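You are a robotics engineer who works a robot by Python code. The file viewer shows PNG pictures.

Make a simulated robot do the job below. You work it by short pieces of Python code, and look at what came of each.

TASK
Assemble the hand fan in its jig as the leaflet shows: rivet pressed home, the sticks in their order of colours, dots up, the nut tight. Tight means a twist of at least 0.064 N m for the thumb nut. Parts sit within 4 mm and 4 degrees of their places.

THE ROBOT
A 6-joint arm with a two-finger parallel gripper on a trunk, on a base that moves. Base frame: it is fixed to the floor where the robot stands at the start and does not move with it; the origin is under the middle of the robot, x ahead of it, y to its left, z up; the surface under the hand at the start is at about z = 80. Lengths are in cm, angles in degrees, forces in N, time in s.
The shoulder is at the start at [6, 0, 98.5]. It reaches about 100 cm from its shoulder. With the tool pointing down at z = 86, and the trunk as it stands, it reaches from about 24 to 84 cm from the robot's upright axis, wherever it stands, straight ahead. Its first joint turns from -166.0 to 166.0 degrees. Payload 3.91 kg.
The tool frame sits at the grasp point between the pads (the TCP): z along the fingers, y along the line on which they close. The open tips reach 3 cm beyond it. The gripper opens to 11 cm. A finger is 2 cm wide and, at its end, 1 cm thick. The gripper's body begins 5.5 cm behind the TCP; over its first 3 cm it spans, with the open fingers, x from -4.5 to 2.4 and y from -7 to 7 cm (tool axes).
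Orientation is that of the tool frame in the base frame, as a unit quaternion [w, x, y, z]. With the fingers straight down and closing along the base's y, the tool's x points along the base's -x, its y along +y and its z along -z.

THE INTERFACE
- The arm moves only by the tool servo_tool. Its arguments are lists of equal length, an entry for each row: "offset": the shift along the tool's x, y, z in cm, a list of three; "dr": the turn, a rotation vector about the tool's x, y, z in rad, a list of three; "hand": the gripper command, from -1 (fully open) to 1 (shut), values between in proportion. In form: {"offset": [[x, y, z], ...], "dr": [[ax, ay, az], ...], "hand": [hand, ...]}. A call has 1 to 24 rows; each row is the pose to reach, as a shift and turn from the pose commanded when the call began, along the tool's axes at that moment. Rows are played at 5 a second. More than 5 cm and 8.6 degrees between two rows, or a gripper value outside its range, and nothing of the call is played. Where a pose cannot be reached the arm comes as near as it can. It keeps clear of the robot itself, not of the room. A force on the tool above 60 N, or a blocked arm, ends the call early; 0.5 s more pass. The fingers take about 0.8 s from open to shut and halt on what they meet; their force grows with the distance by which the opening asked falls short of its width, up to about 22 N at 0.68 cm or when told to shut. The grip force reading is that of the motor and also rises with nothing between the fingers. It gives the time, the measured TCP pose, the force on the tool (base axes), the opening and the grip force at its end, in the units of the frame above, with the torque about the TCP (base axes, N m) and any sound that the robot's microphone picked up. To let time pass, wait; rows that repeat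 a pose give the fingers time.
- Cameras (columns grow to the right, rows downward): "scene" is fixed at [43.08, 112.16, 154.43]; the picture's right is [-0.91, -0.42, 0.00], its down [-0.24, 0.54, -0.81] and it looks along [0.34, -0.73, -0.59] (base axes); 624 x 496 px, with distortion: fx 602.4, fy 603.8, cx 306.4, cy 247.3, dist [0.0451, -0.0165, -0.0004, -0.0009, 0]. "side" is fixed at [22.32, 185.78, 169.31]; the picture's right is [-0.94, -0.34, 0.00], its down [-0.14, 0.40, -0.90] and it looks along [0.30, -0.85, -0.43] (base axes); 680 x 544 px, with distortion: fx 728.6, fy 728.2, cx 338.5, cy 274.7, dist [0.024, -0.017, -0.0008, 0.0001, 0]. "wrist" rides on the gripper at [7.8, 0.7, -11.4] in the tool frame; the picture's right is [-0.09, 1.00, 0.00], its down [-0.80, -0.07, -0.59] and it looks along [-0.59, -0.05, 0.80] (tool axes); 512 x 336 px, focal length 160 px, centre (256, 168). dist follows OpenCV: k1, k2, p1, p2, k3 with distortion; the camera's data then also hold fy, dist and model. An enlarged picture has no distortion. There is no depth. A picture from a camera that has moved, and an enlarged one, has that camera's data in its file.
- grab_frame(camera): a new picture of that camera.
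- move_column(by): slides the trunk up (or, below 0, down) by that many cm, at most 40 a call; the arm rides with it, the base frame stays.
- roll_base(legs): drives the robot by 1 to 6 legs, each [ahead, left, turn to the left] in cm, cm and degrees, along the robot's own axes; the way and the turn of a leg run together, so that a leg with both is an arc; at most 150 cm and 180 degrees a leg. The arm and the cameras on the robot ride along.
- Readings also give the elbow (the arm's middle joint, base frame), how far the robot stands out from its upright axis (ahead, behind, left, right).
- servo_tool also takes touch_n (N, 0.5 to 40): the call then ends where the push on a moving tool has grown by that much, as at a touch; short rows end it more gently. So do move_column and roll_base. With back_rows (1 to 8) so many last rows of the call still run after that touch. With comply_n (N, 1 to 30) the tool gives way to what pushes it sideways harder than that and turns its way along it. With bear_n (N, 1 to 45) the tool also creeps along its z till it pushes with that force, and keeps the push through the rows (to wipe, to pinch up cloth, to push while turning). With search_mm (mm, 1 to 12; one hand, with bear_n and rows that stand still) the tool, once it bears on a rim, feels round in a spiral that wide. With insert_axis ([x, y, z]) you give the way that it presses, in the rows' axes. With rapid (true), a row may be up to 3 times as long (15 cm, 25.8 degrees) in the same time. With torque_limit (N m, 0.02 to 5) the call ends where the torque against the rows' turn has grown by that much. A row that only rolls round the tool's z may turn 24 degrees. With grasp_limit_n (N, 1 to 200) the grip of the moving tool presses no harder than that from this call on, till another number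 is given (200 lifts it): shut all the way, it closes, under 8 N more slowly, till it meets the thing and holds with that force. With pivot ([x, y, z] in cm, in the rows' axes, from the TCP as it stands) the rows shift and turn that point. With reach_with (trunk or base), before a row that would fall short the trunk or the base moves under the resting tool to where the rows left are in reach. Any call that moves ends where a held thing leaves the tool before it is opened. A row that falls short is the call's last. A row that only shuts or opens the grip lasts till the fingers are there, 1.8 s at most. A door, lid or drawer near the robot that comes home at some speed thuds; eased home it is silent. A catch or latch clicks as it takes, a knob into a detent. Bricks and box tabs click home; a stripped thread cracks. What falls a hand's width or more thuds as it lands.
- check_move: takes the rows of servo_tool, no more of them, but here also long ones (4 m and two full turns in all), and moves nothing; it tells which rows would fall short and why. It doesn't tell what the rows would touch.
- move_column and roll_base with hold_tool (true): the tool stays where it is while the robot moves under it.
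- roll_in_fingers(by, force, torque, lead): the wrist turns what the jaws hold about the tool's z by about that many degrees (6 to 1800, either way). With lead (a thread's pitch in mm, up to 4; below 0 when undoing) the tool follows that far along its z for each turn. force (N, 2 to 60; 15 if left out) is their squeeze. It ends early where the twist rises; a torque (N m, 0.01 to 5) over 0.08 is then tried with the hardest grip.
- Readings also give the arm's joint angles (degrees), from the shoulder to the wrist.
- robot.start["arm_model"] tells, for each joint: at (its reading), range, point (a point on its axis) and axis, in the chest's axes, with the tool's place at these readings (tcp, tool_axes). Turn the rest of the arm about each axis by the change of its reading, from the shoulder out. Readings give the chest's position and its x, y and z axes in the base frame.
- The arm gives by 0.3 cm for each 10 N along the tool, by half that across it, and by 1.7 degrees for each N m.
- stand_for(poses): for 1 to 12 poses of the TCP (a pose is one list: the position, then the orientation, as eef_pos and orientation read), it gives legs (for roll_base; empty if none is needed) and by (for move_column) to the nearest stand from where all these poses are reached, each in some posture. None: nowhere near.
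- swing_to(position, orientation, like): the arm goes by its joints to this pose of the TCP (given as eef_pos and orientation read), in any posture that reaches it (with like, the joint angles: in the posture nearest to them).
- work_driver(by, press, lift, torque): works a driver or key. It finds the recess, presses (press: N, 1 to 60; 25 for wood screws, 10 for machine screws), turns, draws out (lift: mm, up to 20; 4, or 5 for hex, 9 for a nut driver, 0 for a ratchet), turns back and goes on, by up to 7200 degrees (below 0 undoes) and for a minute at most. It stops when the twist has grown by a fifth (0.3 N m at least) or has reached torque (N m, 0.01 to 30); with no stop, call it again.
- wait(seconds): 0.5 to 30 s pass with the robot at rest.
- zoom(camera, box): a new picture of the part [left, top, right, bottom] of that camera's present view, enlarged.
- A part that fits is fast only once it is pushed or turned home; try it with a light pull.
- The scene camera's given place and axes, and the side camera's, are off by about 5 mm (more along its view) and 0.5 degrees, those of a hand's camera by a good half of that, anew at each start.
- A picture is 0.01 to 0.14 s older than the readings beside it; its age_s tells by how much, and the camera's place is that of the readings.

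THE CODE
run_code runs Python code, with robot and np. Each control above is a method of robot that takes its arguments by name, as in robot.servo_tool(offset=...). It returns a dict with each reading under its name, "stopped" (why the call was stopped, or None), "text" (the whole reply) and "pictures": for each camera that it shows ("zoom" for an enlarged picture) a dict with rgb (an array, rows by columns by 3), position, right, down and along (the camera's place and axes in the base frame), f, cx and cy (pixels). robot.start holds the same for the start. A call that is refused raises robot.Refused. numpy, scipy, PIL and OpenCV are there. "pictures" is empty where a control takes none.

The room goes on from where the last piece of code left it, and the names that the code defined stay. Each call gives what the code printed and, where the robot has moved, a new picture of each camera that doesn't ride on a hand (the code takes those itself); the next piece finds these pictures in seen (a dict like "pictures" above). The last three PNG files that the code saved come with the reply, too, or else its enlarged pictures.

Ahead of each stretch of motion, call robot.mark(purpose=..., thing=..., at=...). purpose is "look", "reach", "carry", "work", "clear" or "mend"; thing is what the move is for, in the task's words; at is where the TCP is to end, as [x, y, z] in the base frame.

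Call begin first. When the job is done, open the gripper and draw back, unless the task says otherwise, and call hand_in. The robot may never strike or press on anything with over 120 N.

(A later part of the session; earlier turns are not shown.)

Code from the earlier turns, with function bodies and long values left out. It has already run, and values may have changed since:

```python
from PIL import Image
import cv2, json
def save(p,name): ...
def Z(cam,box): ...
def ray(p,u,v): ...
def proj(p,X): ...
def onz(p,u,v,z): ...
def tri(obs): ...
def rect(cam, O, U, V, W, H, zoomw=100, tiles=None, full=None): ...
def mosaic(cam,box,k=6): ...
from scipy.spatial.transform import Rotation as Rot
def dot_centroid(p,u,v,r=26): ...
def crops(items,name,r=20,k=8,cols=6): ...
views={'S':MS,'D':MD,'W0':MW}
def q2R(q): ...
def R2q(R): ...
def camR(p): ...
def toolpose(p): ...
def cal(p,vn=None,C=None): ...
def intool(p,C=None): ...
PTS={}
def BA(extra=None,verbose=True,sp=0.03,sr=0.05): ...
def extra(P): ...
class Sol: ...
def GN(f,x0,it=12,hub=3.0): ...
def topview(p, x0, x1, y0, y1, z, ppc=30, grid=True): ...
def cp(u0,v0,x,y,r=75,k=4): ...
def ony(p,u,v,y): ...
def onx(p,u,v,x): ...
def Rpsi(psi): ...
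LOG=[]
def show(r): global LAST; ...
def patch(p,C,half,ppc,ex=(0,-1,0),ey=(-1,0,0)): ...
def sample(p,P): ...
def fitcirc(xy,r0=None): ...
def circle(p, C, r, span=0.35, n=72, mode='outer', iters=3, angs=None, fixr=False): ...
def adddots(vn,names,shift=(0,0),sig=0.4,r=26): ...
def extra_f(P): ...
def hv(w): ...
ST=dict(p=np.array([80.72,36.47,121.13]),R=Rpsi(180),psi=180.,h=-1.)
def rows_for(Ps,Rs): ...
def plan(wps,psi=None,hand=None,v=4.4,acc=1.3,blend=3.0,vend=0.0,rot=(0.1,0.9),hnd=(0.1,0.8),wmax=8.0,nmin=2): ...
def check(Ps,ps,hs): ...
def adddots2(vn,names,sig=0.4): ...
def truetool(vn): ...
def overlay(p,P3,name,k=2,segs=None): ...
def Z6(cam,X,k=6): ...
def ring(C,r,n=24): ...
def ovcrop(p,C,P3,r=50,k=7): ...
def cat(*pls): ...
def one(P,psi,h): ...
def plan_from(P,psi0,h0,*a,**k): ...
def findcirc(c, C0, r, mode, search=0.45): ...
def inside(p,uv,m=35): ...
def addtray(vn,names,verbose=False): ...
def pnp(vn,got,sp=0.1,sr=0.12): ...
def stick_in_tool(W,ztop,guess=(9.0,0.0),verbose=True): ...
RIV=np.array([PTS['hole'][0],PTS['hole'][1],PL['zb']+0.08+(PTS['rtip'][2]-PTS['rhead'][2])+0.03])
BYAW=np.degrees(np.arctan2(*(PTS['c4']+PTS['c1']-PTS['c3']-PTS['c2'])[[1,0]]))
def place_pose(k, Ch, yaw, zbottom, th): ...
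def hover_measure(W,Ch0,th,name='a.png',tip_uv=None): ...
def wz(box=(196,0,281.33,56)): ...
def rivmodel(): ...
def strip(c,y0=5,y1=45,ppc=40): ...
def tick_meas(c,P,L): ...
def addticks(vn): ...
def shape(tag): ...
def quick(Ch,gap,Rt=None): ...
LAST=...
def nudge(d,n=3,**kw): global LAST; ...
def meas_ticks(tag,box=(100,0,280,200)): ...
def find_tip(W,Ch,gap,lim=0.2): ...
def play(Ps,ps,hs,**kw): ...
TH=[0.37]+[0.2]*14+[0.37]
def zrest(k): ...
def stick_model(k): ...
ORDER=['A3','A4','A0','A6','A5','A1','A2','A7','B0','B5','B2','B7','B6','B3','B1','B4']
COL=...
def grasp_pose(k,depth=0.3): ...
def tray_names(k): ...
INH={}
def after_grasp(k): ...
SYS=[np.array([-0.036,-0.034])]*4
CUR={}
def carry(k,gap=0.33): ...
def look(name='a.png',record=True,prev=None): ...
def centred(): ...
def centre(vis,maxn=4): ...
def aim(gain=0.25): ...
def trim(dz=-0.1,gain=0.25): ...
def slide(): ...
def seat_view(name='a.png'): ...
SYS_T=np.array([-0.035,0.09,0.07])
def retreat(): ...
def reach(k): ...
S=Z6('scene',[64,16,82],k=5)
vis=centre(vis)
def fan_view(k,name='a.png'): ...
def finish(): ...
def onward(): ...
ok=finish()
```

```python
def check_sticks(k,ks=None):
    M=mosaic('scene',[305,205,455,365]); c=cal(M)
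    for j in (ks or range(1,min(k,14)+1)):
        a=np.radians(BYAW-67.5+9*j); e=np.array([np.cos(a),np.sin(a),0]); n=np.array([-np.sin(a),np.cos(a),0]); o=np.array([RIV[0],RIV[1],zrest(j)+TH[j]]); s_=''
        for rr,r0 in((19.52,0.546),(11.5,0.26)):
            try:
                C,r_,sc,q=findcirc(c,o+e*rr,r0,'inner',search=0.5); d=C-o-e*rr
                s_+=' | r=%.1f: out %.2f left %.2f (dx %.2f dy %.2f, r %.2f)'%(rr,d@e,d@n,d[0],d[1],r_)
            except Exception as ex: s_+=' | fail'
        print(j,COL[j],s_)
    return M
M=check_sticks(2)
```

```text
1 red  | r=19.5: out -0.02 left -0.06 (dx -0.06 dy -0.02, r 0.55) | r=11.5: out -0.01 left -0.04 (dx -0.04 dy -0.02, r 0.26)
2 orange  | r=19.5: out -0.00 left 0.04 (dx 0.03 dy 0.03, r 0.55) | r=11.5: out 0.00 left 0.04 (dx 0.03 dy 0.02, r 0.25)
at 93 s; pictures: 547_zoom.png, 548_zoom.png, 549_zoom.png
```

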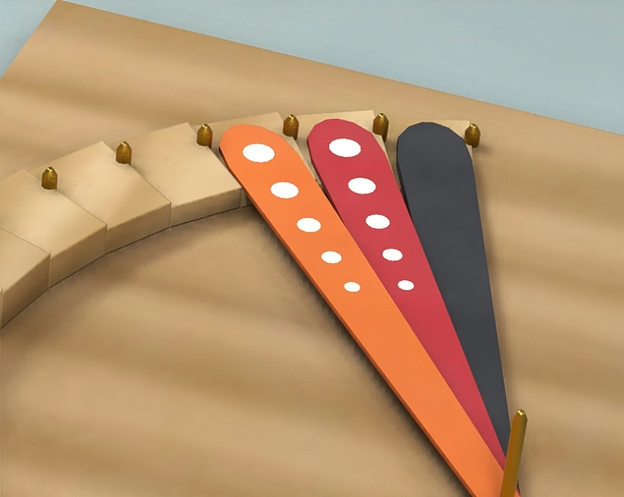

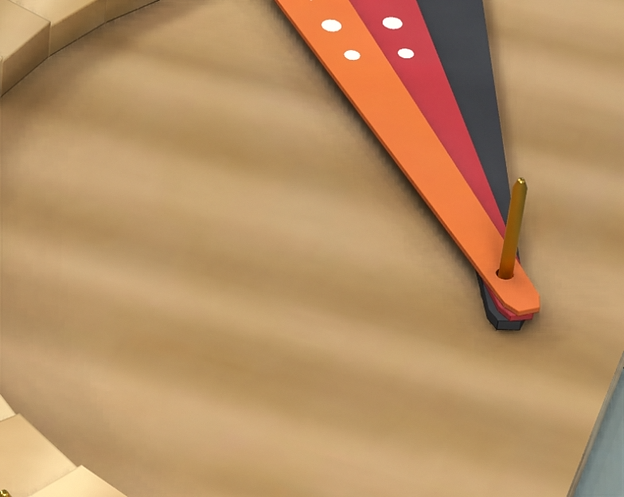

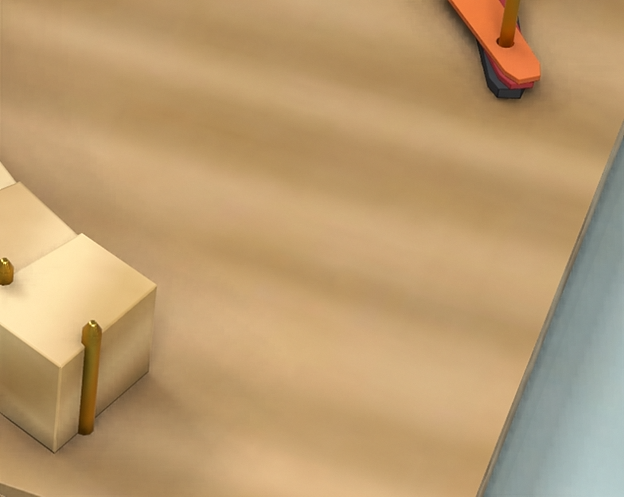

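```python
def show(r):
    global LAST
    LAST=r; LOG.append(r['text'])
    h=[l for l in r['text'].split('\n') if l.startswith('heard')]
    print('t',r['time_s'],r['eef_pos'],'F',r['force'],'open',r['opening'],'trunk',r['trunk travel left (down, up)'][1],h or '',r['stopped'] or '')
    return r
_pp=place_pose
def place_pose(k,Ch,yaw,zb,th): return _pp(k,Ch,yaw-0.1,zb,th)
_look=look
def look(name=None,record=True,prev=None):
    k=CUR['k']; Ch=CUR['Ch']; W=wz(); w=intool(W)
    C,r_,s_,q=findcirc(w,Ch,0.272,'outer',search=0.3)
    gap=ST['p'][2]-Ch[2]-RIV[2]
    T,q,vis=find_tip(W,Ch,gap); Rt=Rpsi(ST['psi']); dt=Ch-T; d=Rt@dt; d[2]=0
    good=q>=30 and np.linalg.norm((C-Ch)[:2])<0.035 and np.linalg.norm(d)<0.22
    print('  shift in hand',(C-Ch)[:2],'| along %.3f across %.3f q %.0f'%(dt[0],dt[1],q),good)
    if good: SYS.append((ST['p']-d-CUR['nom'])[:2]); print('  sys',SYS[-1],'mean',np.mean(SYS[-6:],0))
    CUR.update(d=d,dt=dt,good=good); CUR['vis'].append(cv2.resize(vis,(220,220),interpolation=cv2.INTER_AREA))
    return d,vis
def centre(maxn=5):
    for i in range(maxn):
        if not CUR['good'] or centred(): break
        gap=ST['p'][2]-CUR['Ch'][2]-TH[CUR['k']]-RIV[2]
        trim(dz=-0.09 if gap>0.08 else 0.09); look()
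    return CUR['good'] and centred()
def report(k,extra=None):
    a=np.radians(-67.5+9*max(k-1.5,0)); c=RIV+9.5*np.array([np.cos(a),np.sin(a),0]); c[2]=zrest(k)+0.3
    S=cal(Z6('scene',c,k=4.2)); im=np.ascontiguousarray(S['rgb']).copy()
    for q in proj(S,stick_model(k)): cv2.circle(im,(int(round(q[0])),int(round(q[1]))),1,(255,0,255),-1)
    if 0<k<15:
        a=np.radians(BYAW-67.5+9*k); e=np.array([np.cos(a),np.sin(a),0]); n=np.array([-np.sin(a),np.cos(a),0]); o=np.array([RIV[0],RIV[1],zrest(k)+TH[k]])
        for rr,r0 in((19.52,0.546),(11.5,0.26)):
            try: C,r_,sc,q=findcirc(S,o+e*rr,r0,'inner',search=0.5); d=C-o-e*rr; print('  dot at %.1f: out %.2f left %.2f'%(rr,d@e,d@n))
            except Exception as ex: print('  dot not found')
    col=np.zeros((im.shape[0],220,3),np.uint8); v=np.vstack(CUR['vis'][-2:]); col[:v.shape[0]]=v[:col.shape[0]]
    parts=[im,col]
    if extra is not None: parts.append(cv2.resize(extra,(int(extra.shape[1]*im.shape[0]/extra.shape[0]),im.shape[0]),interpolation=cv2.INTER_AREA))
    Image.fromarray(np.hstack(parts)).save('a.png')
def after_grasp(k):
    tag='G%d'%k; W=mosaic('wrist',[120,0,400,190]); views[tag]=W
    got=addtray(tag,tray_names(k+1)); own=PTS[ORDER[k]+'h']
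    if len(got)>=3: p_,R_=pnp(tag,got,sr=0.15)
    else:
        p_,R_=ST['p']+SYS_T,Rot.from_rotvec(np.radians([-0.15,-0.1,0.1])).as_matrix()@Rpsi(ST['psi']); p_=(2*p_+np.array(LAST['eef_pos'])-[0.05,0.08,0.06]+toolpose(W)[0])/4; print('few features',len(got))
    t=R_.T@(own-p_)
    Ch,yaw,w1,w0=stick_in_tool(W,t[2],guess=t[:2]*[1,0.5])
    INH[k]=dict(Ch=Ch.copy(),yaw=yaw,t=t,w1=w1)
    return W['rgb'][:,450:1150]
def cycle(k):
    CUR['vis']=[]; r=carry(k)
    if r['stopped'] or 'heard' in r['text']: return 'carry trouble'
    look()
    if not centre(): report(k); return 'not centred'
    return rest(k)
def rest(k):
    if not finish(): report(k); return 'trouble at the slide'
    retreat()
    if k<15:
        r=reach(k+1); g=after_grasp(k+1); report(k,g)
    else: report(k)
    return 'ok'
print(cycle(3))
```

```text
rows 18
t 96.9 [63.98, 20.45, 89.22] F [0.7, -0.1, -0.4] open 1.84 trunk 0.4  
   read-cmd [-0.127  0.154  0.129] [-0.116  0.315 -0.152]
  shift in hand [-0.003  0.003] | along 0.138 across -0.001 q 42 True
  sys [ 0.104 -0.131] mean [ 0.022 -0.059]
nudge [ 0.044 -0.034 -0.09 ] None 97.6 [64.08, 20.44, 89.17] [-0.1, 0.3, -0.3] []
  shift in hand [-0.003  0.001] | along 0.026 across -0.081 q 45 True
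  sys [ 0.114 -0.032] mean [ 0.047 -0.059]
nudge [ 0.021  0.025 -0.09 ] None 98.2 [64.15, 20.51, 89.11] [0.3, 0.3, -0.6] []
  shift in hand [-0.003  0.001] | along 0.064 across 0.004 q 38 True
  sys [ 0.11  -0.096] mean [ 0.063 -0.058]
nudge [ 0.011 -0.015 -0.09 ] None 98.9 [64.2, 20.41, 88.96] [0.5, 0.4, 0.5] []
  shift in hand [-0.003  0.001] | along -0.013 across 0.049 q 43 True
  sys [ 0.033 -0.096] mean [ 0.069 -0.066]
t 99.9 [64.09, 20.42, 85.55] F [0.2, 0.0, -0.7] open 1.84 trunk 3.8 ['heard: pop'] 
t 101.4 [64.3, 20.46, 85.56] F [-0.4, -0.8, -0.3] open 2.73 trunk 3.8  
   read-cmd [0.116 0.188 0.115] [ 0.089 -0.126 -0.152]
  dot at 19.5: out -0.03 left -0.09
  dot at 11.5: out 0.09 left 0.13
trouble at the slide
at 101 s; pictures: scene, side, a.png
```

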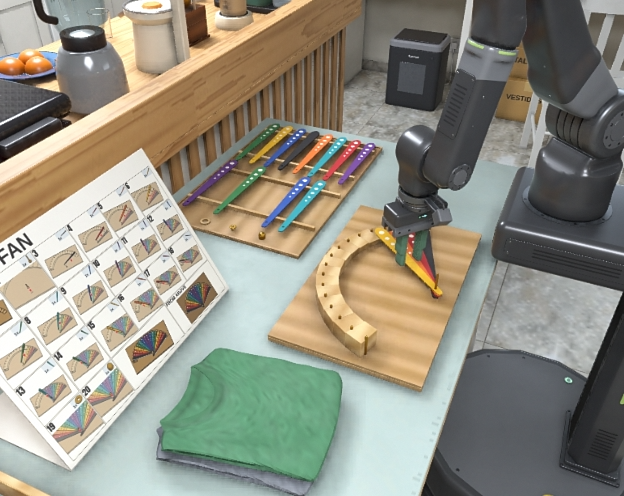

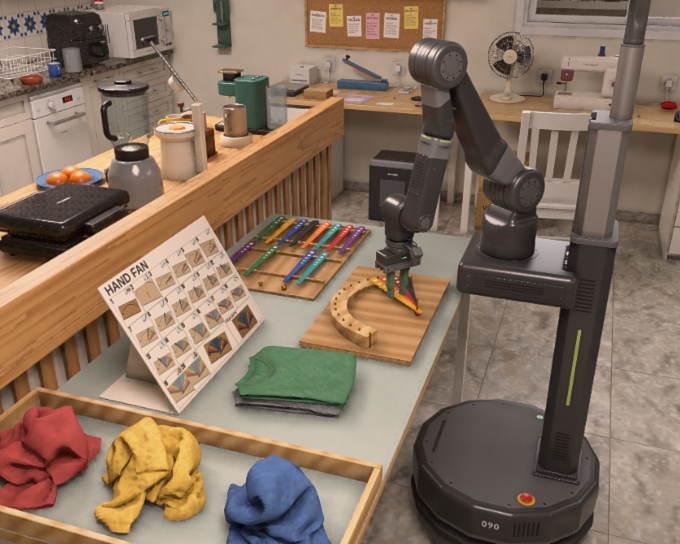

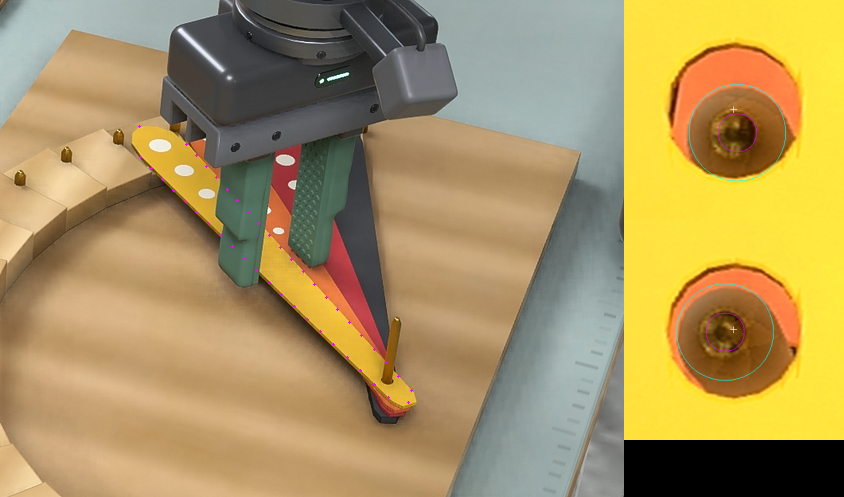

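```python
import re,ast
def parse(t):
    d={}
    for l in t.split('\n'):
        if ': ' in l:
            k_,v_=l.split(': ',1)
            try: d[k_]=ast.literal_eval(v_)
            except Exception: d[k_]=v_
    return d
AM=robot.start['arm_model']
def FK(q):
    p=np.array(AM['tcp'],float); R=np.array(AM['tool_axes']).T
    for j in range(6,-1,-1):
        ax=np.array(AM['axis'][j])
        if not ax.any(): continue
        Rj=Rot.from_rotvec(ax/np.linalg.norm(ax)*np.radians(q[j]-AM['at'][j])).as_matrix(); o=np.array(AM['point'][j]); p=o+Rj@(p-o); R=Rj@R
    return p,R
for t_ in LOG[8:]:
    d=parse(t_); p,R=FK(d['joint angles']); A=np.array(d['chest axes']).T; c=np.array(d['chest position']); tr=d['trunk travel left (down, up)'][1]
    if d['eef_pos'][0]<70: print(d['time_s'],'chest',(c+[0,0,tr]).round(2),'fk',(A@p+[33.35,0.2,112.5-tr]).round(2),'read-fk',(np.array(d['eef_pos'])-A@p-[33.35,0.2,112.5-tr]).round(2))
```

```text
30.8 chest [ 33.3    0.18 112.55] fk [60.61 17.84 89.35] read-fk [ 0.04 -0.04 -0.14]
32.1 chest [ 33.31   0.2  112.55] fk [60.78 17.83 87.97] read-fk [ 0.17  0.04 -0.  ]
33.6 chest [ 33.31   0.2  112.55] fk [60.59 18.   86.33] read-fk [ 0.06  0.05 -0.02]
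36.1 chest [ 33.27   0.22 112.55] fk [55.85 25.74 89.64] read-fk [ 0.01  0.03 -0.16]
37.4 chest [ 33.28   0.1  112.66] fk [55.94 25.77 89.21] read-fk [ 0.09 -0.05 -0.12]
39.9 chest [ 33.43   0.2  112.55] fk [60.59 18.04 89.2 ] read-fk [ 0.03 -0.02 -0.05]
40.9 chest [ 33.43   0.2  112.55] fk [60.58 18.03 89.2 ] read-fk [ 0.04 -0.02 -0.04]
42.4 chest [ 33.43   0.2  112.55] fk [60.71 17.89 88.92] read-fk [-0.08 -0.04  0.07]
45.2 chest [ 33.43   0.2  112.55] fk [60.67 17.84 88.97] read-fk [-0.04  0.01  0.03]
45.9 chest [ 33.43   0.2  112.55] fk [60.74 18.01 89.01] read-fk [-0.17 -0.1  -0.12]
48.7 chest [ 33.44   0.21 112.55] fk [60.64 18.08 84.77] read-fk [-0.01 -0.05 -0.02]
51.5 chest [ 33.4    0.23 112.55] fk [55.9  25.79 89.65] read-fk [ 0.09  0.   -0.16]
52.6 chest [ 33.31   0.18 112.48] fk [55.97 25.74 89.22] read-fk [-0.11 -0.05 -0.06]
55.2 chest [ 33.32   0.14 112.39] fk [60.7  18.   89.26] read-fk [ 0.03 -0.02 -0.07]
56.1 chest [ 33.32   0.14 112.39] fk [60.66 17.94 89.16] read-fk [ 0.1  -0.05  0.06]
56.8 chest [ 33.37   0.22 112.4 ] fk [60.6  17.94 88.86] read-fk [ 0.04  0.12 -0.12]
58.7 chest [ 33.38   0.24 112.41] fk [60.58 18.   88.39] read-fk [-0.02  0.1  -0.13]
59.2 chest [ 33.38   0.24 112.41] fk [60.64 18.   88.34] read-fk [ 0.14  0.08 -0.2 ]
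62.1 chest [ 33.35   0.27 112.41] fk [55.85 25.74 88.91] read-fk [ 0.13  0.01 -0.1 ]
64.0 chest [ 33.34   0.2  112.43] fk [56.85 26.11 89.23] read-fk [ 0.01  0.15 -0.16]
73.8 chest [ 33.45   0.09 112.44] fk [61.85 18.81 89.4 ] read-fk [ 0.06 -0.08 -0.16]
74.5 chest [ 33.44   0.08 112.44] fk [61.84 18.71 89.25] read-fk [ 0.12  0.03 -0.14]
75.6 chest [ 33.37   0.18 112.47] fk [61.84 18.78 85.2 ] read-fk [ 0.05 -0.05 -0.07]
76.4 chest [ 33.36   0.19 112.47] fk [61.82 18.68 85.2 ] read-fk [-0.09  0.05 -0.12]
77.5 chest [ 33.38   0.13 112.23] fk [61.85 18.72 89.3 ] read-fk [ 0.06 -0.01 -0.19]
84.0 chest [ 33.33   0.15 112.3 ] fk [62.96 19.51 89.29] read-fk [-0.04 -0.1  -0.21]
84.9 chest [ 33.33   0.15 112.3 ] fk [63.03 19.52 89.24] read-fk [ 0.04 -0.01 -0.17]
85.7 chest [ 33.36   0.23 112.48] fk [62.97 19.44 85.38] read-fk [ 0.05 -0.02  0.05]
86.7 chest [ 33.36   0.09 112.54] fk [63.04 19.6  85.34] read-fk [ 0.   -0.13  0.1 ]
87.7 chest [ 33.4    0.2  112.13] fk [63.01 19.49 89.3 ] read-fk [ 0.1  -0.06 -0.38]
96.9 chest [ 33.46   0.18 112.11] fk [63.96 20.49 89.6 ] read-fk [ 0.02 -0.04 -0.38]
97.6 chest [ 33.46   0.17 112.11] fk [64.01 20.38 89.54] read-fk [ 0.07  0.06 -0.37]
98.2 chest [ 33.46   0.18 112.11] fk [64.07 20.44 89.45] read-fk [ 0.08  0.07 -0.34]
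98.9 chest [ 33.47   0.18 112.11] fk [64.15 20.47 89.34] read-fk [ 0.05 -0.06 -0.38]
99.9 chest [ 33.22   0.15 112.65] fk [64.05 20.41 85.55] read-fk [ 0.04  0.01 -0.  ]
101.4 chest [ 33.22   0.15 112.66] fk [64.15 20.41 85.51] read-fk [0.15 0.05 0.05]
at 101 s; pictures: none, as the robot has not moved
```

```python
def mend(w=2.7):
    ty=Rpsi(ST['psi'])[:,1]; c=np.array([RIV[0],RIV[1],0]); sh=np.array([39.4,0.2,0])
    Q=max([c+s_*(w/2+0.48)*ty for s_ in(1,-1)],key=lambda q:np.linalg.norm(q-sh))
    robot.mark(purpose='mend',thing='rivet',at=[float(Q[0]),float(Q[1]),88.95])
    p0=ST['p'].copy()
    pl=plan([[p0[0],p0[1],90.1],[Q[0],Q[1],90.1],[Q[0],Q[1],89.45]],blend=[(0.9,2),(2,0.6)],acc=0.8,v=2.6,vend=0.2)
    Ps=np.array([[Q[0],Q[1],z] for z in (89.15,88.92,88.75,88.68)])
    r=play(*cat(pl,(Ps,np.full(4,ST['psi']),np.full(4,ST['h']))))
    return 'snap' in r['text'] and not r['text'].rstrip().endswith('pop')
S=Z6('scene',RIV+[0,0,-1.5]); im1=ovcrop(cal(S),RIV+[0,0,-1.5],[RIV],r=100,k=2)
retreat(); okm=mend(); print(okm,LAST['text'].split('\n')[-1])
S=Z6('scene',RIV+[0,0,-1.5]); Image.fromarray(np.hstack([im1,ovcrop(cal(S),RIV+[0,0,-1.5],[RIV],r=100,k=2)])).save('a.png')
```

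```text
t 102.5 [64.22, 20.39, 88.92] F [0.4, -1.1, -0.1] open 2.73 trunk 0.4  
t 105.2 [58.57, 27.85, 89.13] F [-0.3, -1.4, 10.7] open 2.74 trunk 0.4 ['heard: snap'] 
   read-cmd [0.171 0.24  0.45 ] [-0.303  0.139 -0.006]
True heard: snap
at 105 s; pictures: scene, side, a.png
```

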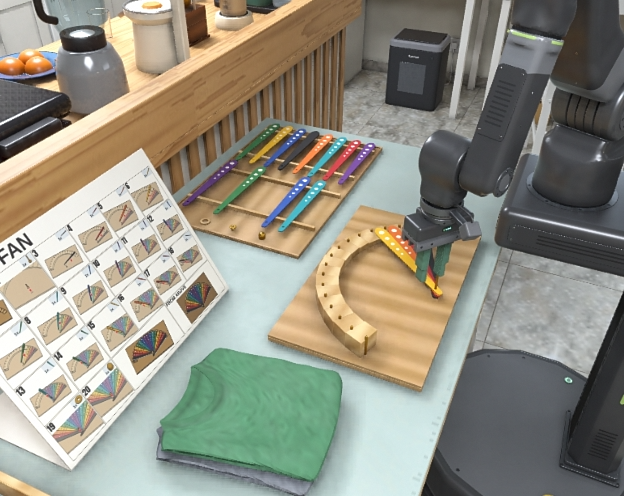

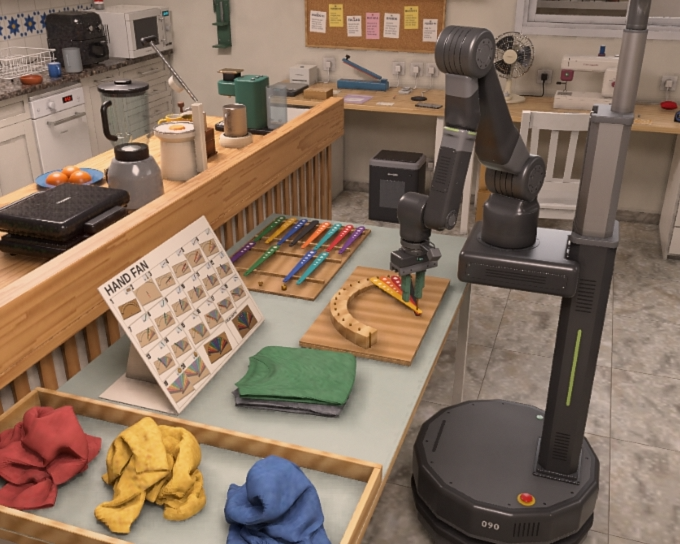

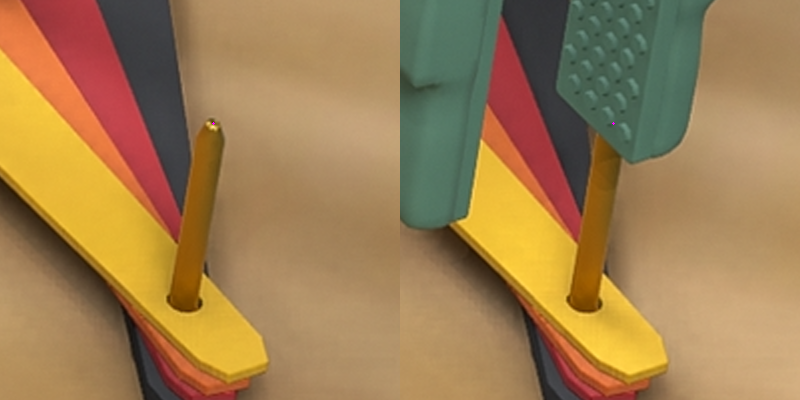

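```python
def reach(k,lift=None):
    G=grasp_pose(k,depth=0.28)-SYS_T; p0=ST['p'].copy()
    robot.mark(purpose='reach',thing=COL[k]+' stick',at=G.tolist())
    if lift: wp=[[p0[0],p0[1],lift[0]],[G[0],G[1],88.8],G+[0,0,0.9]]; bl=[(lift[1],5),(7,2.6)]; rot=(0.1,0.88); hnd=(0.2,0.7)
    else: wp=[[G[0],G[1],max(88.6,p0[2]-0.6)],G+[0,0,0.9]]; bl=[(7,2.6)]; rot=(0,0.88); hnd=(0.1,0.7)
    pl=plan(wp,psi=89.95,hand=hv(2.9),blend=bl,rot=rot,hnd=hnd,acc=1.3,v=4.7,vend=0.35,wmax=8.4)
    Ps=np.array([G+[0,0,d] for d in (0.35,0.05,0,0)])
    pl=cat(pl,(Ps,np.full(4,89.95),np.array([hv(2.9)]*3+[1.0]))); print('rows',len(pl[0]))
    if len(pl[0])>24:
        n=min(len(pl[0])-4,24); r=play(*[x[:n] for x in pl])
        if r['stopped']: return r
        return play(*[x[n:] for x in pl])
    return play(*pl)
SYS_T=np.array([-0.03,0.1,0.09])
r=reach(4,lift=(90.6,0.8)); g=after_grasp(4); report(3,g)
```

```text
rows 20
t 110.3 [108.01, 10.35, 84.19] F [0.1, 0.3, -0.8] open 1.82 trunk 0.4  
   read-cmd [0.006 0.294 0.114] [ 0.046 -0.009  0.137]
pnp n=3 rms=0.11 true-cmd [-0.008  0.169  0.077] [-0.083  0.124  0.001] sd [0.014 0.011 0.012]
hole in tool [8.982 0.056 2.514] r 0.280 sc 0.0034 yaw in tool 0.38 mid at hole 0.050 at 0 -0.010 width at hole 1.264 at TCP 1.900
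  dot at 19.5: out -0.02 left -0.10
  dot at 11.5: out -0.02 left -0.06
at 110 s; pictures: scene, side, a.png
```

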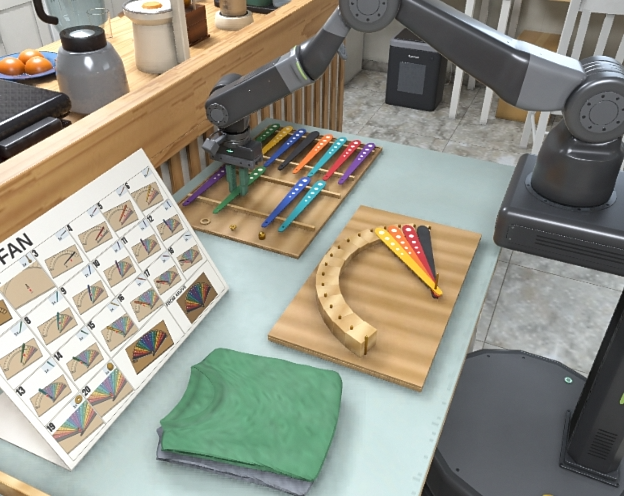

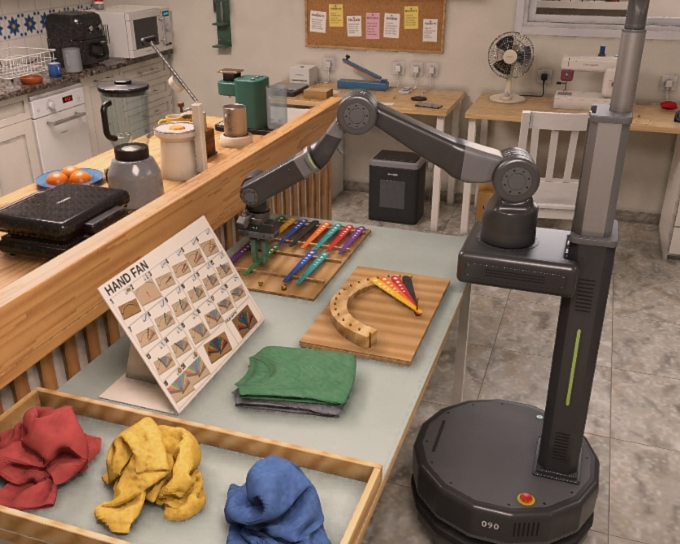

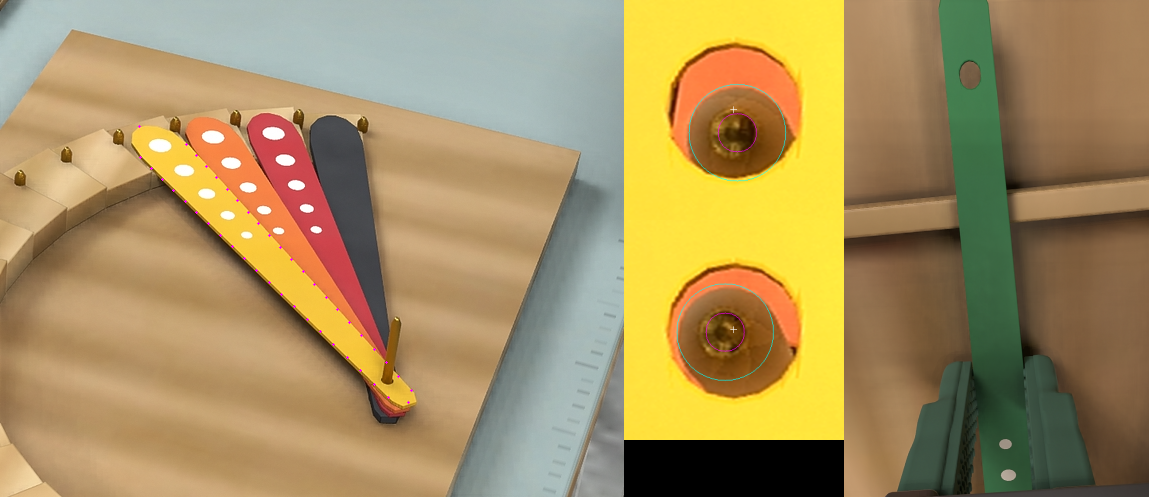

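```python
def finish():
    k=CUR['k']; a_=aim(0.15); p0=ST['p'].copy(); z1=CUR['zend']
    assert np.linalg.norm(a_-p0[:2])<0.12
    a_=(a_+p0[:2])/2
    Ps=np.array([[a_[0],a_[1],p0[2]+(z1-p0[2])*f] for f in (0.55,1.0,1.0)])
    r=play(Ps,np.full(3,ST['psi']),np.array([1,hv(2.7),hv(2.7)]))
    return not r['stopped'] and 'heard' not in r['text']
def rest(k):
    if not finish(): report(k); return 'trouble at the slide'
    if k<15:
        r=reach(k+1,lift=(89.6,min(2.5,89.6-ST['p'][2]-1.0))); g=after_grasp(k+1); report(k,g)
        if r['stopped'] or 'heard' in r['text']: return 'trouble at the grasp'
    else: report(k)
    return 'ok'
def centred(): dt=CUR['dt']; return (dt[0]/0.045)**2+(dt[1]/0.06)**2<=1
print(cycle(4))
```

```text
rows 17
t 114.4 [64.92, 21.71, 89.25] F [0.4, 0.0, 0.1] open 1.82 trunk 0.4  
   read-cmd [-0.026  0.253  0.235] [ 0.044  0.033 -0.22 ]
  shift in hand [-0.    -0.002] | along 0.010 across 0.053 q 50 True
  sys [ 0.05  -0.116] mean [ 0.07 -0.08]
t 115.2 [64.99, 21.6, 85.72] F [-0.3, -0.6, -0.1] open 2.72 trunk 0.4  
   read-cmd [0.045 0.153 0.122] [-0.067  0.063 -0.22 ]
rows 19
t 119.5 [92.07, 10.19, 84.21] F [0.2, -0.6, -0.2] open 1.84 trunk 0.4  
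   read-cmd [0.051 0.14  0.134] [-0.117  0.153  0.056]
few features 1
hole in tool [9.023 0.046 2.499] r 0.267 sc 0.0023 yaw in tool 0.30 mid at hole 0.046 at 0 -0.001 width at hole 1.253 at TCP 1.893
  dot at 19.5: out 0.02 left -0.13
  dot at 11.5: out 0.03 left -0.08
ok
at 120 s; pictures: scene, side, a.png
```

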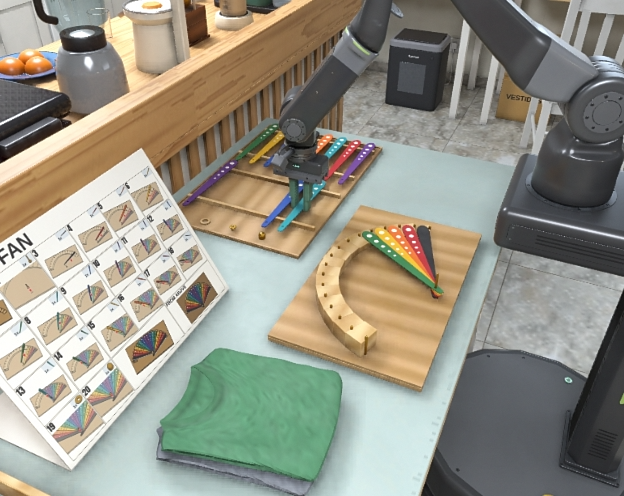

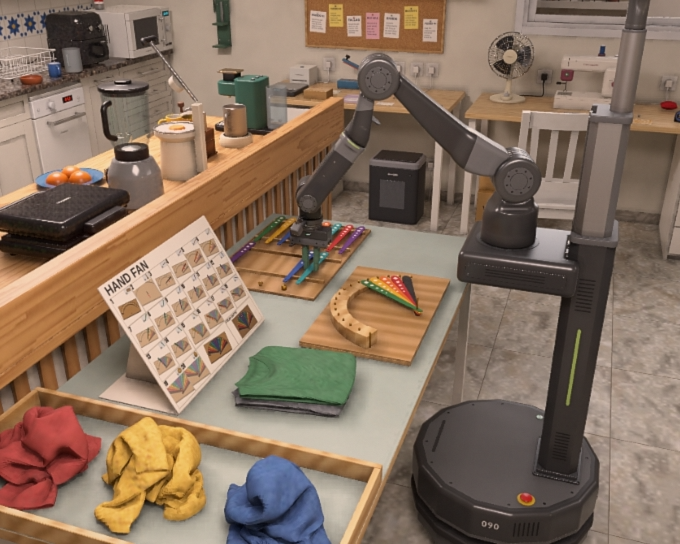

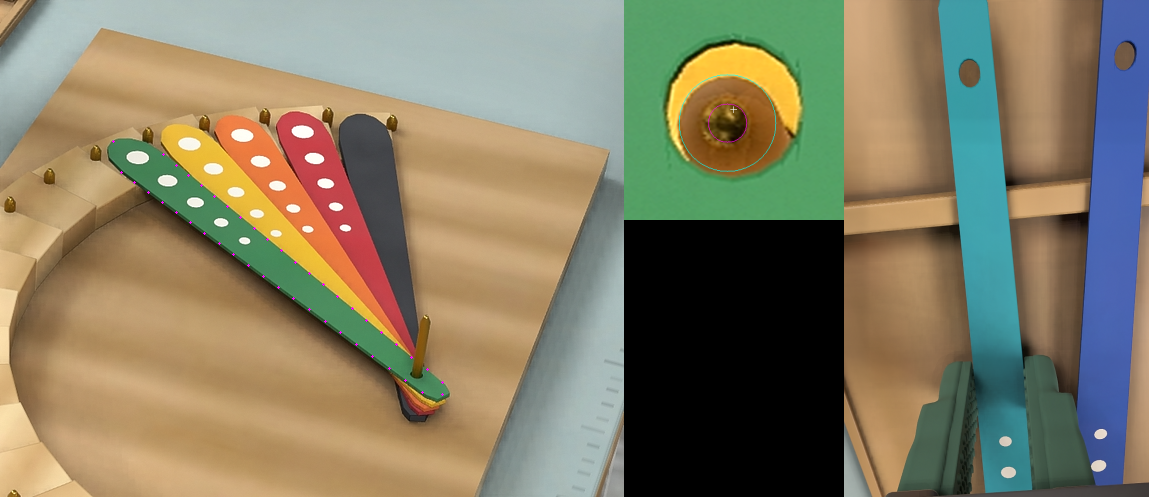

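```python
def place_pose(k,Ch,yaw,zb,th): return _pp(k,Ch,yaw+0.03,zb,th)
print(cycle(5))
```

```text
rows 18
t 123.6 [65.66, 22.68, 89.22] F [-0.1, 1.0, -0.3] open 1.84 trunk 0.4  
   read-cmd [ 0.029 -0.018  0.221] [-0.272  0.112 -0.065]
  shift in hand [-0.003 -0.002] | along -0.176 across -0.061 q 62 True
  sys [-0.07   0.043] mean [ 0.057 -0.071]
nudge [-0.045  0.037 -0.09 ] None 124.2 [65.72, 22.84, 89.11] [-0.1, 0.2, -0.5] []
  shift in hand [-0.003 -0.003] | along -0.119 across -0.041 q 69 True
  sys [-0.069  0.04 ] mean [ 0.028 -0.043]
nudge [-0.021  0.021 -0.09 ] None 124.9 [65.46, 22.87, 88.95] [-0.3, -0.6, 0.2] []
  shift in hand [-0.002 -0.003] | along 0.024 across 0.104 q 31 True
  sys [-0.013 -0.128] mean [ 0.007 -0.059]
nudge [-0.002 -0.054 -0.09 ] None 125.5 [65.61, 22.96, 88.9] [-0.1, 0.0, -0.9] []
  shift in hand [-0.002 -0.004] | along 0.027 across 0.084 q 35 True
  sys [-0.004 -0.164] mean [-0.012 -0.07 ]
nudge [-0.012 -0.018  0.09 ] None 126.1 [65.61, 22.92, 88.95] [-0.1, 0.4, 0.6] []
  shift in hand [-0.002 -0.004] | along 0.004 across -0.026 q 47 True
  sys [ 0.004 -0.071] mean [-0.017 -0.066]
t 127.3 [65.5, 22.81, 86.1] F [-0.6, 0.2, 1.0] open 2.71 trunk 0.4 ['heard: pop'] 
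   read-cmd [-0.049  0.112  0.299] [-0.112 -0.269 -0.065]
  dot at 19.5: out -0.05 left -0.11
  dot at 11.5: out 0.15 left 0.07
trouble at the slide
at 127 s; pictures: scene, side, a.png
```

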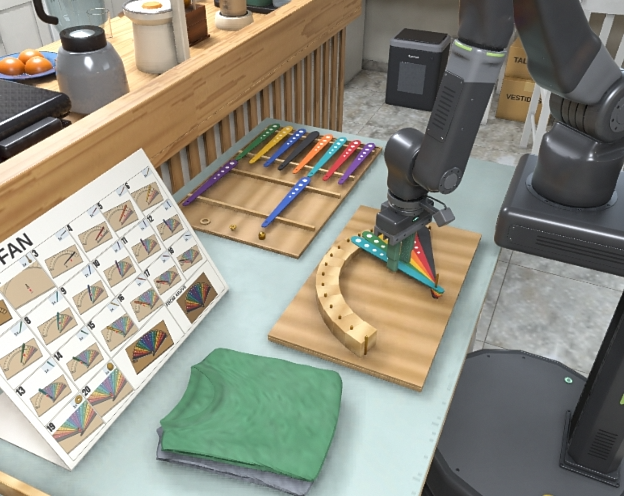

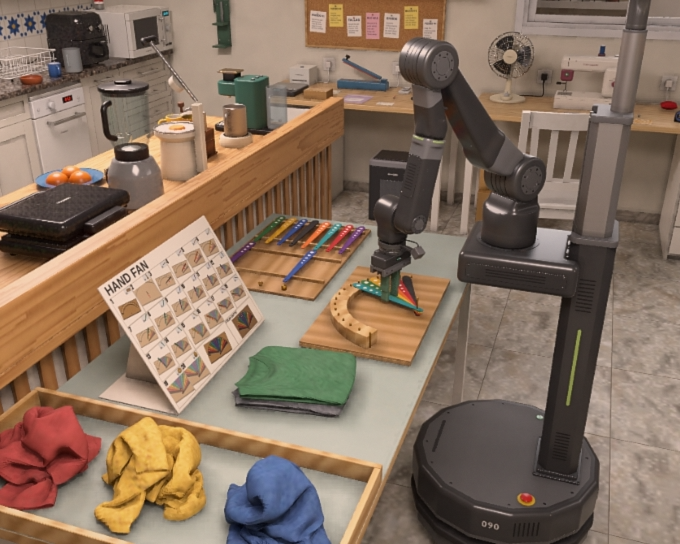

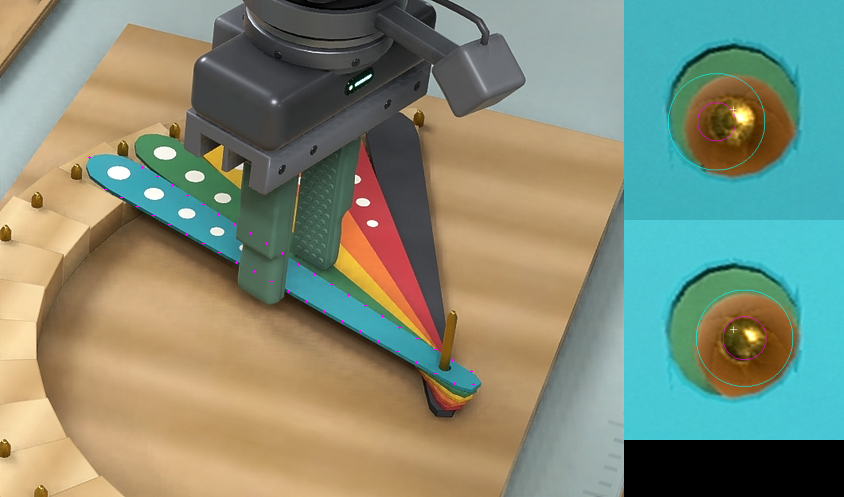

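```python
def find_tip(W,Ch,gap):
    w=intool(W); z=Ch[2]+gap
    c0=onz(w,*proj(w,Ch),z); ppc=200; im=patch(w,c0,0.5,ppc,ex=(0,1,0),ey=(-1,0,0)).astype(np.float32)
    n=im.shape[0]//2; yy,xx=np.mgrid[-n:n+1,-n:n+1]/ppc
    L=np.log(12+cv2.GaussianBlur(im,(0,0),1.0)); valid=(np.hypot(xx,yy)<0.25).astype(np.float32)
    th=np.linspace(0,2*np.pi,48,endpoint=False); g=np.arange(-47,48); A,B=np.meshgrid(g,g); N=len(g)
    o=w['position']; sh=(onz(w,*proj(w,c0+[0,0,0.36]),z)-c0); sx,sy=sh[1]*ppc,-sh[0]*ppc
    def sm(r,ox=0,oy=0):
        X=(n+ox+A[...,None]+r*ppc*np.cos(th)).reshape(N,-1).astype(np.float32); Y=(n+oy+B[...,None]+r*ppc*np.sin(th)).reshape(N,-1).astype(np.float32)
        return cv2.remap(L,X,Y,cv2.INTER_LINEAR).reshape(N,N,48,3),cv2.remap(valid,X,Y,cv2.INTER_NEAREST).reshape(N,N,48)>0.5
    li,_=sm(0.076); lo,vo=sm(0.104); d=np.clip((lo-li)[...,0]*0.5+(lo-li)[...,2]*0.5,-0.1,0.35)*vo; s1=d.sum(2)/np.maximum(vo.sum(2),36)
    li,_=sm(0.186,sx,sy); lo,vo=sm(0.216,sx,sy); d=np.clip(np.linalg.norm(lo-li,axis=3),0,0.5)*vo; s2=d.sum(2)/np.maximum(vo.sum(2),24)
    sc=s1+0.6*s2; sc[np.hypot(A,B)>0.235*ppc]=-9
    j,i=np.unravel_index(sc.argmax(),sc.shape); q=sc.max(); i,j=n+g[i],n+g[j]
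    T=c0+np.array([-(j-n)/ppc,(i-n)/ppc,0])
    vis=cv2.resize(np.clip(im*1.4,0,255).astype(np.uint8),None,fx=2,fy=2,interpolation=cv2.INTER_CUBIC)
    cv2.circle(vis,(2*i,2*j),int(0.09*ppc*2),(255,0,255),1); cv2.circle(vis,(int(2*(i+sx)),int(2*(j+sy))),int(0.2*ppc*2),(0,255,255),1); cv2.drawMarker(vis,(2*n,2*n),(255,255,255),cv2.MARKER_CROSS,10,1)
    return T,q*100,vis[30:-30,30:-30]
vs=[]
for tag,ch,gap in(('W7',(9.05,-0.035,2.473),0.75),('W11',(9.05,-0.035,2.473),0.53),('W14',(9.05,-0.035,2.473),0.3),('W16',(9.04,-0.037,2.2),0.87)):
    T,q,v=find_tip(views[tag],np.array(ch),gap); print(tag,(np.array(ch)-T)[:2],q); vs.append(cv2.resize(v,(220,220)))
Image.fromarray(np.hstack(vs)).save('b.png')
SYS[-3:-1]=[np.array([0.0,-0.09])]*2
okm=mend(); print(okm)
if okm:
    r=reach(6,lift=(90.6,0.8)); g=after_grasp(6); report(5,g)
```

```text
W7 [-0.077 -0.12 ] 46.562125550376045
W11 [ 0.082 -0.043] 48.6750094192784
W14 [-0.007  0.048] 41.74689264008493
W16 [0.031 0.038] 50.22638082504272
t 130.0 [57.82, 28.1, 89.11] F [-1.3, 0.1, 11.9] open 2.72 trunk 0.4 ['heard: snap'] 
   read-cmd [-0.085  0.192  0.43 ] [-0.225 -0.248 -0.066]
True
rows 20
t 134.7 [96.16, 10.12, 84.04] F [-0.3, -0.5, -0.2] open 1.81 trunk 0.4  
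   read-cmd [ 0.139  0.064 -0.036] [-0.036  0.234  0.137]
few features 0
hole in tool [9.078 0.039 2.433] r 0.276 sc 0.0158 yaw in tool 0.28 mid at hole 0.040 at 0 -0.004 width at hole 1.261 at TCP 1.902
  dot at 19.5: out -0.05 left -0.12
  dot at 11.5: out -0.04 left -0.06
at 135 s; pictures: scene, side, b.png, a.png
```

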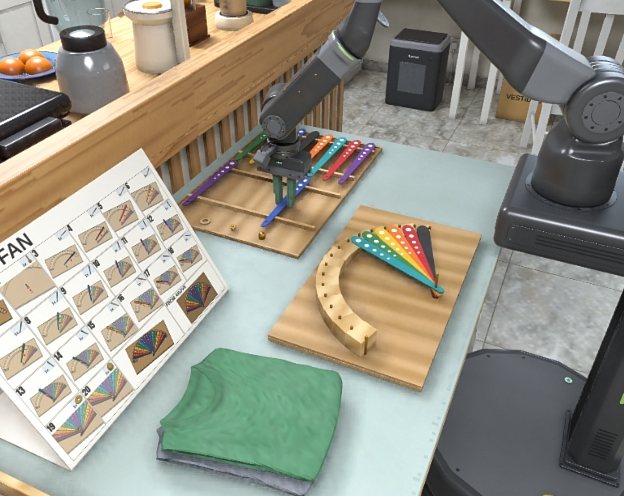

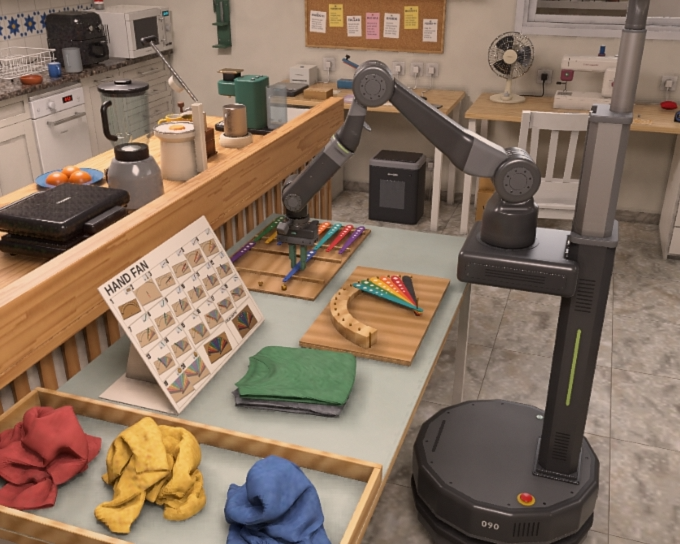

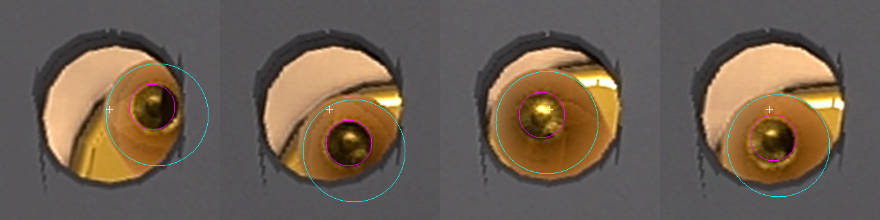

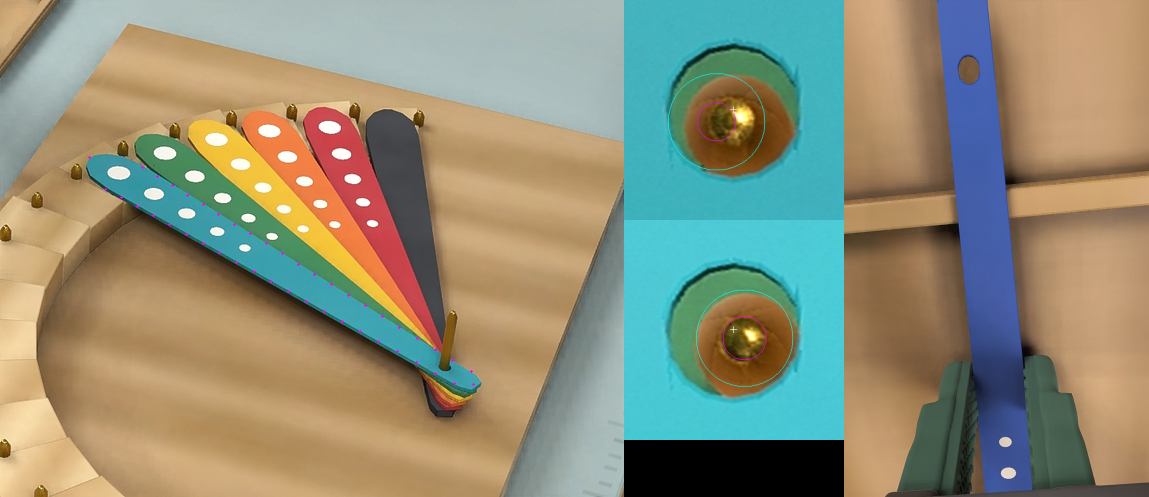

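```python
def sysmean(): return np.mean(SYS[4:][-14:],0)
def aim(gain=0.25): return CUR['nom'][:2]+sysmean()*(1-gain)+gain*SYS[-1]
def carry(k,gap=0.26):
    Ch,yaw=INH[k]['Ch'],INH[k]['yaw']
    hp,psi=place_pose(k,Ch,yaw-0.05,RIV[2]+gap,TH[k]); nom=hp.copy()
    hp[:2]+=sysmean()
    zend=zrest(k)+3+0.08
    CUR.update(k=k,nom=nom,psi=psi,zend=zend,gap=gap,Ch=Ch)
    robot.mark(purpose='carry',thing=COL[k]+' stick',at=[float(hp[0]),float(hp[1]),float(zend)])
    p0=ST['p'].copy()
    pl=plan([[p0[0],p0[1],90.6],[hp[0],hp[1],90.9],hp+[0,0,0.25]],psi=psi,hand=1.0,blend=[(4.8,6),(6,1.0)],rot=ROT,acc=1.15,v=4.7,vend=0.1,wmax=8.4)
    pl=cat(pl,one(hp,psi,1)); print('rows',len(pl[0]))
    assert len(pl[0])<=24
    return play(*pl)
ROT=(0.06,0.95)
def rest(k):
    ok=finish(); lift=(89.6,min(2.5,89.6-ST['p'][2]-1.0))
    if not ok:
        if LAST['stopped'] or 'heard: pop' not in LAST['text']: report(k); return 'trouble at the slide'
        S=cal(Z6('scene',RIV+[0,0,-1.5])); Image.fromarray(ovcrop(S,RIV+[0,0,-1.5],[RIV],r=100,k=2)).save('b.png'); report(k); return 'popped'
    return next_one(k,lift)
def next_one(k,lift):
    if k<15:
        r=reach(k+1,lift=lift); g=after_grasp(k+1); report(k,g)
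        if r['stopped'] or 'heard' in r['text']: return 'trouble at the grasp'
    else: report(k)
    return 'ok'
def mend_on(k):
    if not mend(): return 'no snap'
    return next_one(k,(90.6,0.8))
print(sysmean()); print(cycle(6))
```

```text
[ 0.024 -0.059]
rows 18
t 138.7 [66.1, 24.2, 88.91] F [-0.6, 0.1, -0.7] open 1.81 trunk 0.4  
   read-cmd [0.026 0.142 0.046] [-0.142  0.087 -0.116]
  shift in hand [-0.007  0.004] | along -0.012 across -0.120 q 58 True
  sys [0.039 0.06 ] mean [-0.016 -0.018]
nudge [ 0.005  0.039 -0.09 ] None 139.2 [66.12, 24.25, 89.04] [-0.4, 1.1, 0.3] []
  shift in hand [-0.006 -0.002] | along -0.054 across -0.025 q 57 True
  sys [-0.018  0.016] mean [-0.007 -0.023]
nudge [-0.015 -0.008 -0.09 ] None 139.8 [66.11, 24.2, 88.99] [0.5, -0.8, -0.9] []
  shift in hand [-0.006 -0.003] | along -0.041 across -0.065 q 63 True
  sys [-0.011  0.044] mean [ 0.002 -0.022]
nudge [-0.001  0.011  0.09 ] None 140.4 [66.15, 24.27, 89.03] [0.0, 0.5, -1.1] []
  shift in hand [-0.    -0.002] | along -0.079 across 0.015 q 56 True
  sys [-0.067 -0.014] mean [-0.009 -0.009]
nudge [-0.018 -0.015 -0.09 ] None 141.3 [66.11, 24.22, 88.81] [0.3, 0.1, 0.0] []
  shift in hand [-0.003 -0.001] | along -0.051 across -0.015 q 50 True
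  sys [-0.051 -0.006] mean [-0.017  0.005]
nudge [-0.004  0.009  0.09 ] None 142.0 [66.15, 24.14, 88.83] [0.3, -0.2, -0.3] []
  shift in hand [-0.    -0.003] | along -0.064 across 0.060 q 45 True
  sys [-0.085 -0.068] mean [-0.032  0.005]
  dot at 19.5: out 0.39 left 0.23
  dot at 11.5: out -0.53 left -0.13
not centred
at 142 s; pictures: scene, side, a.png
```

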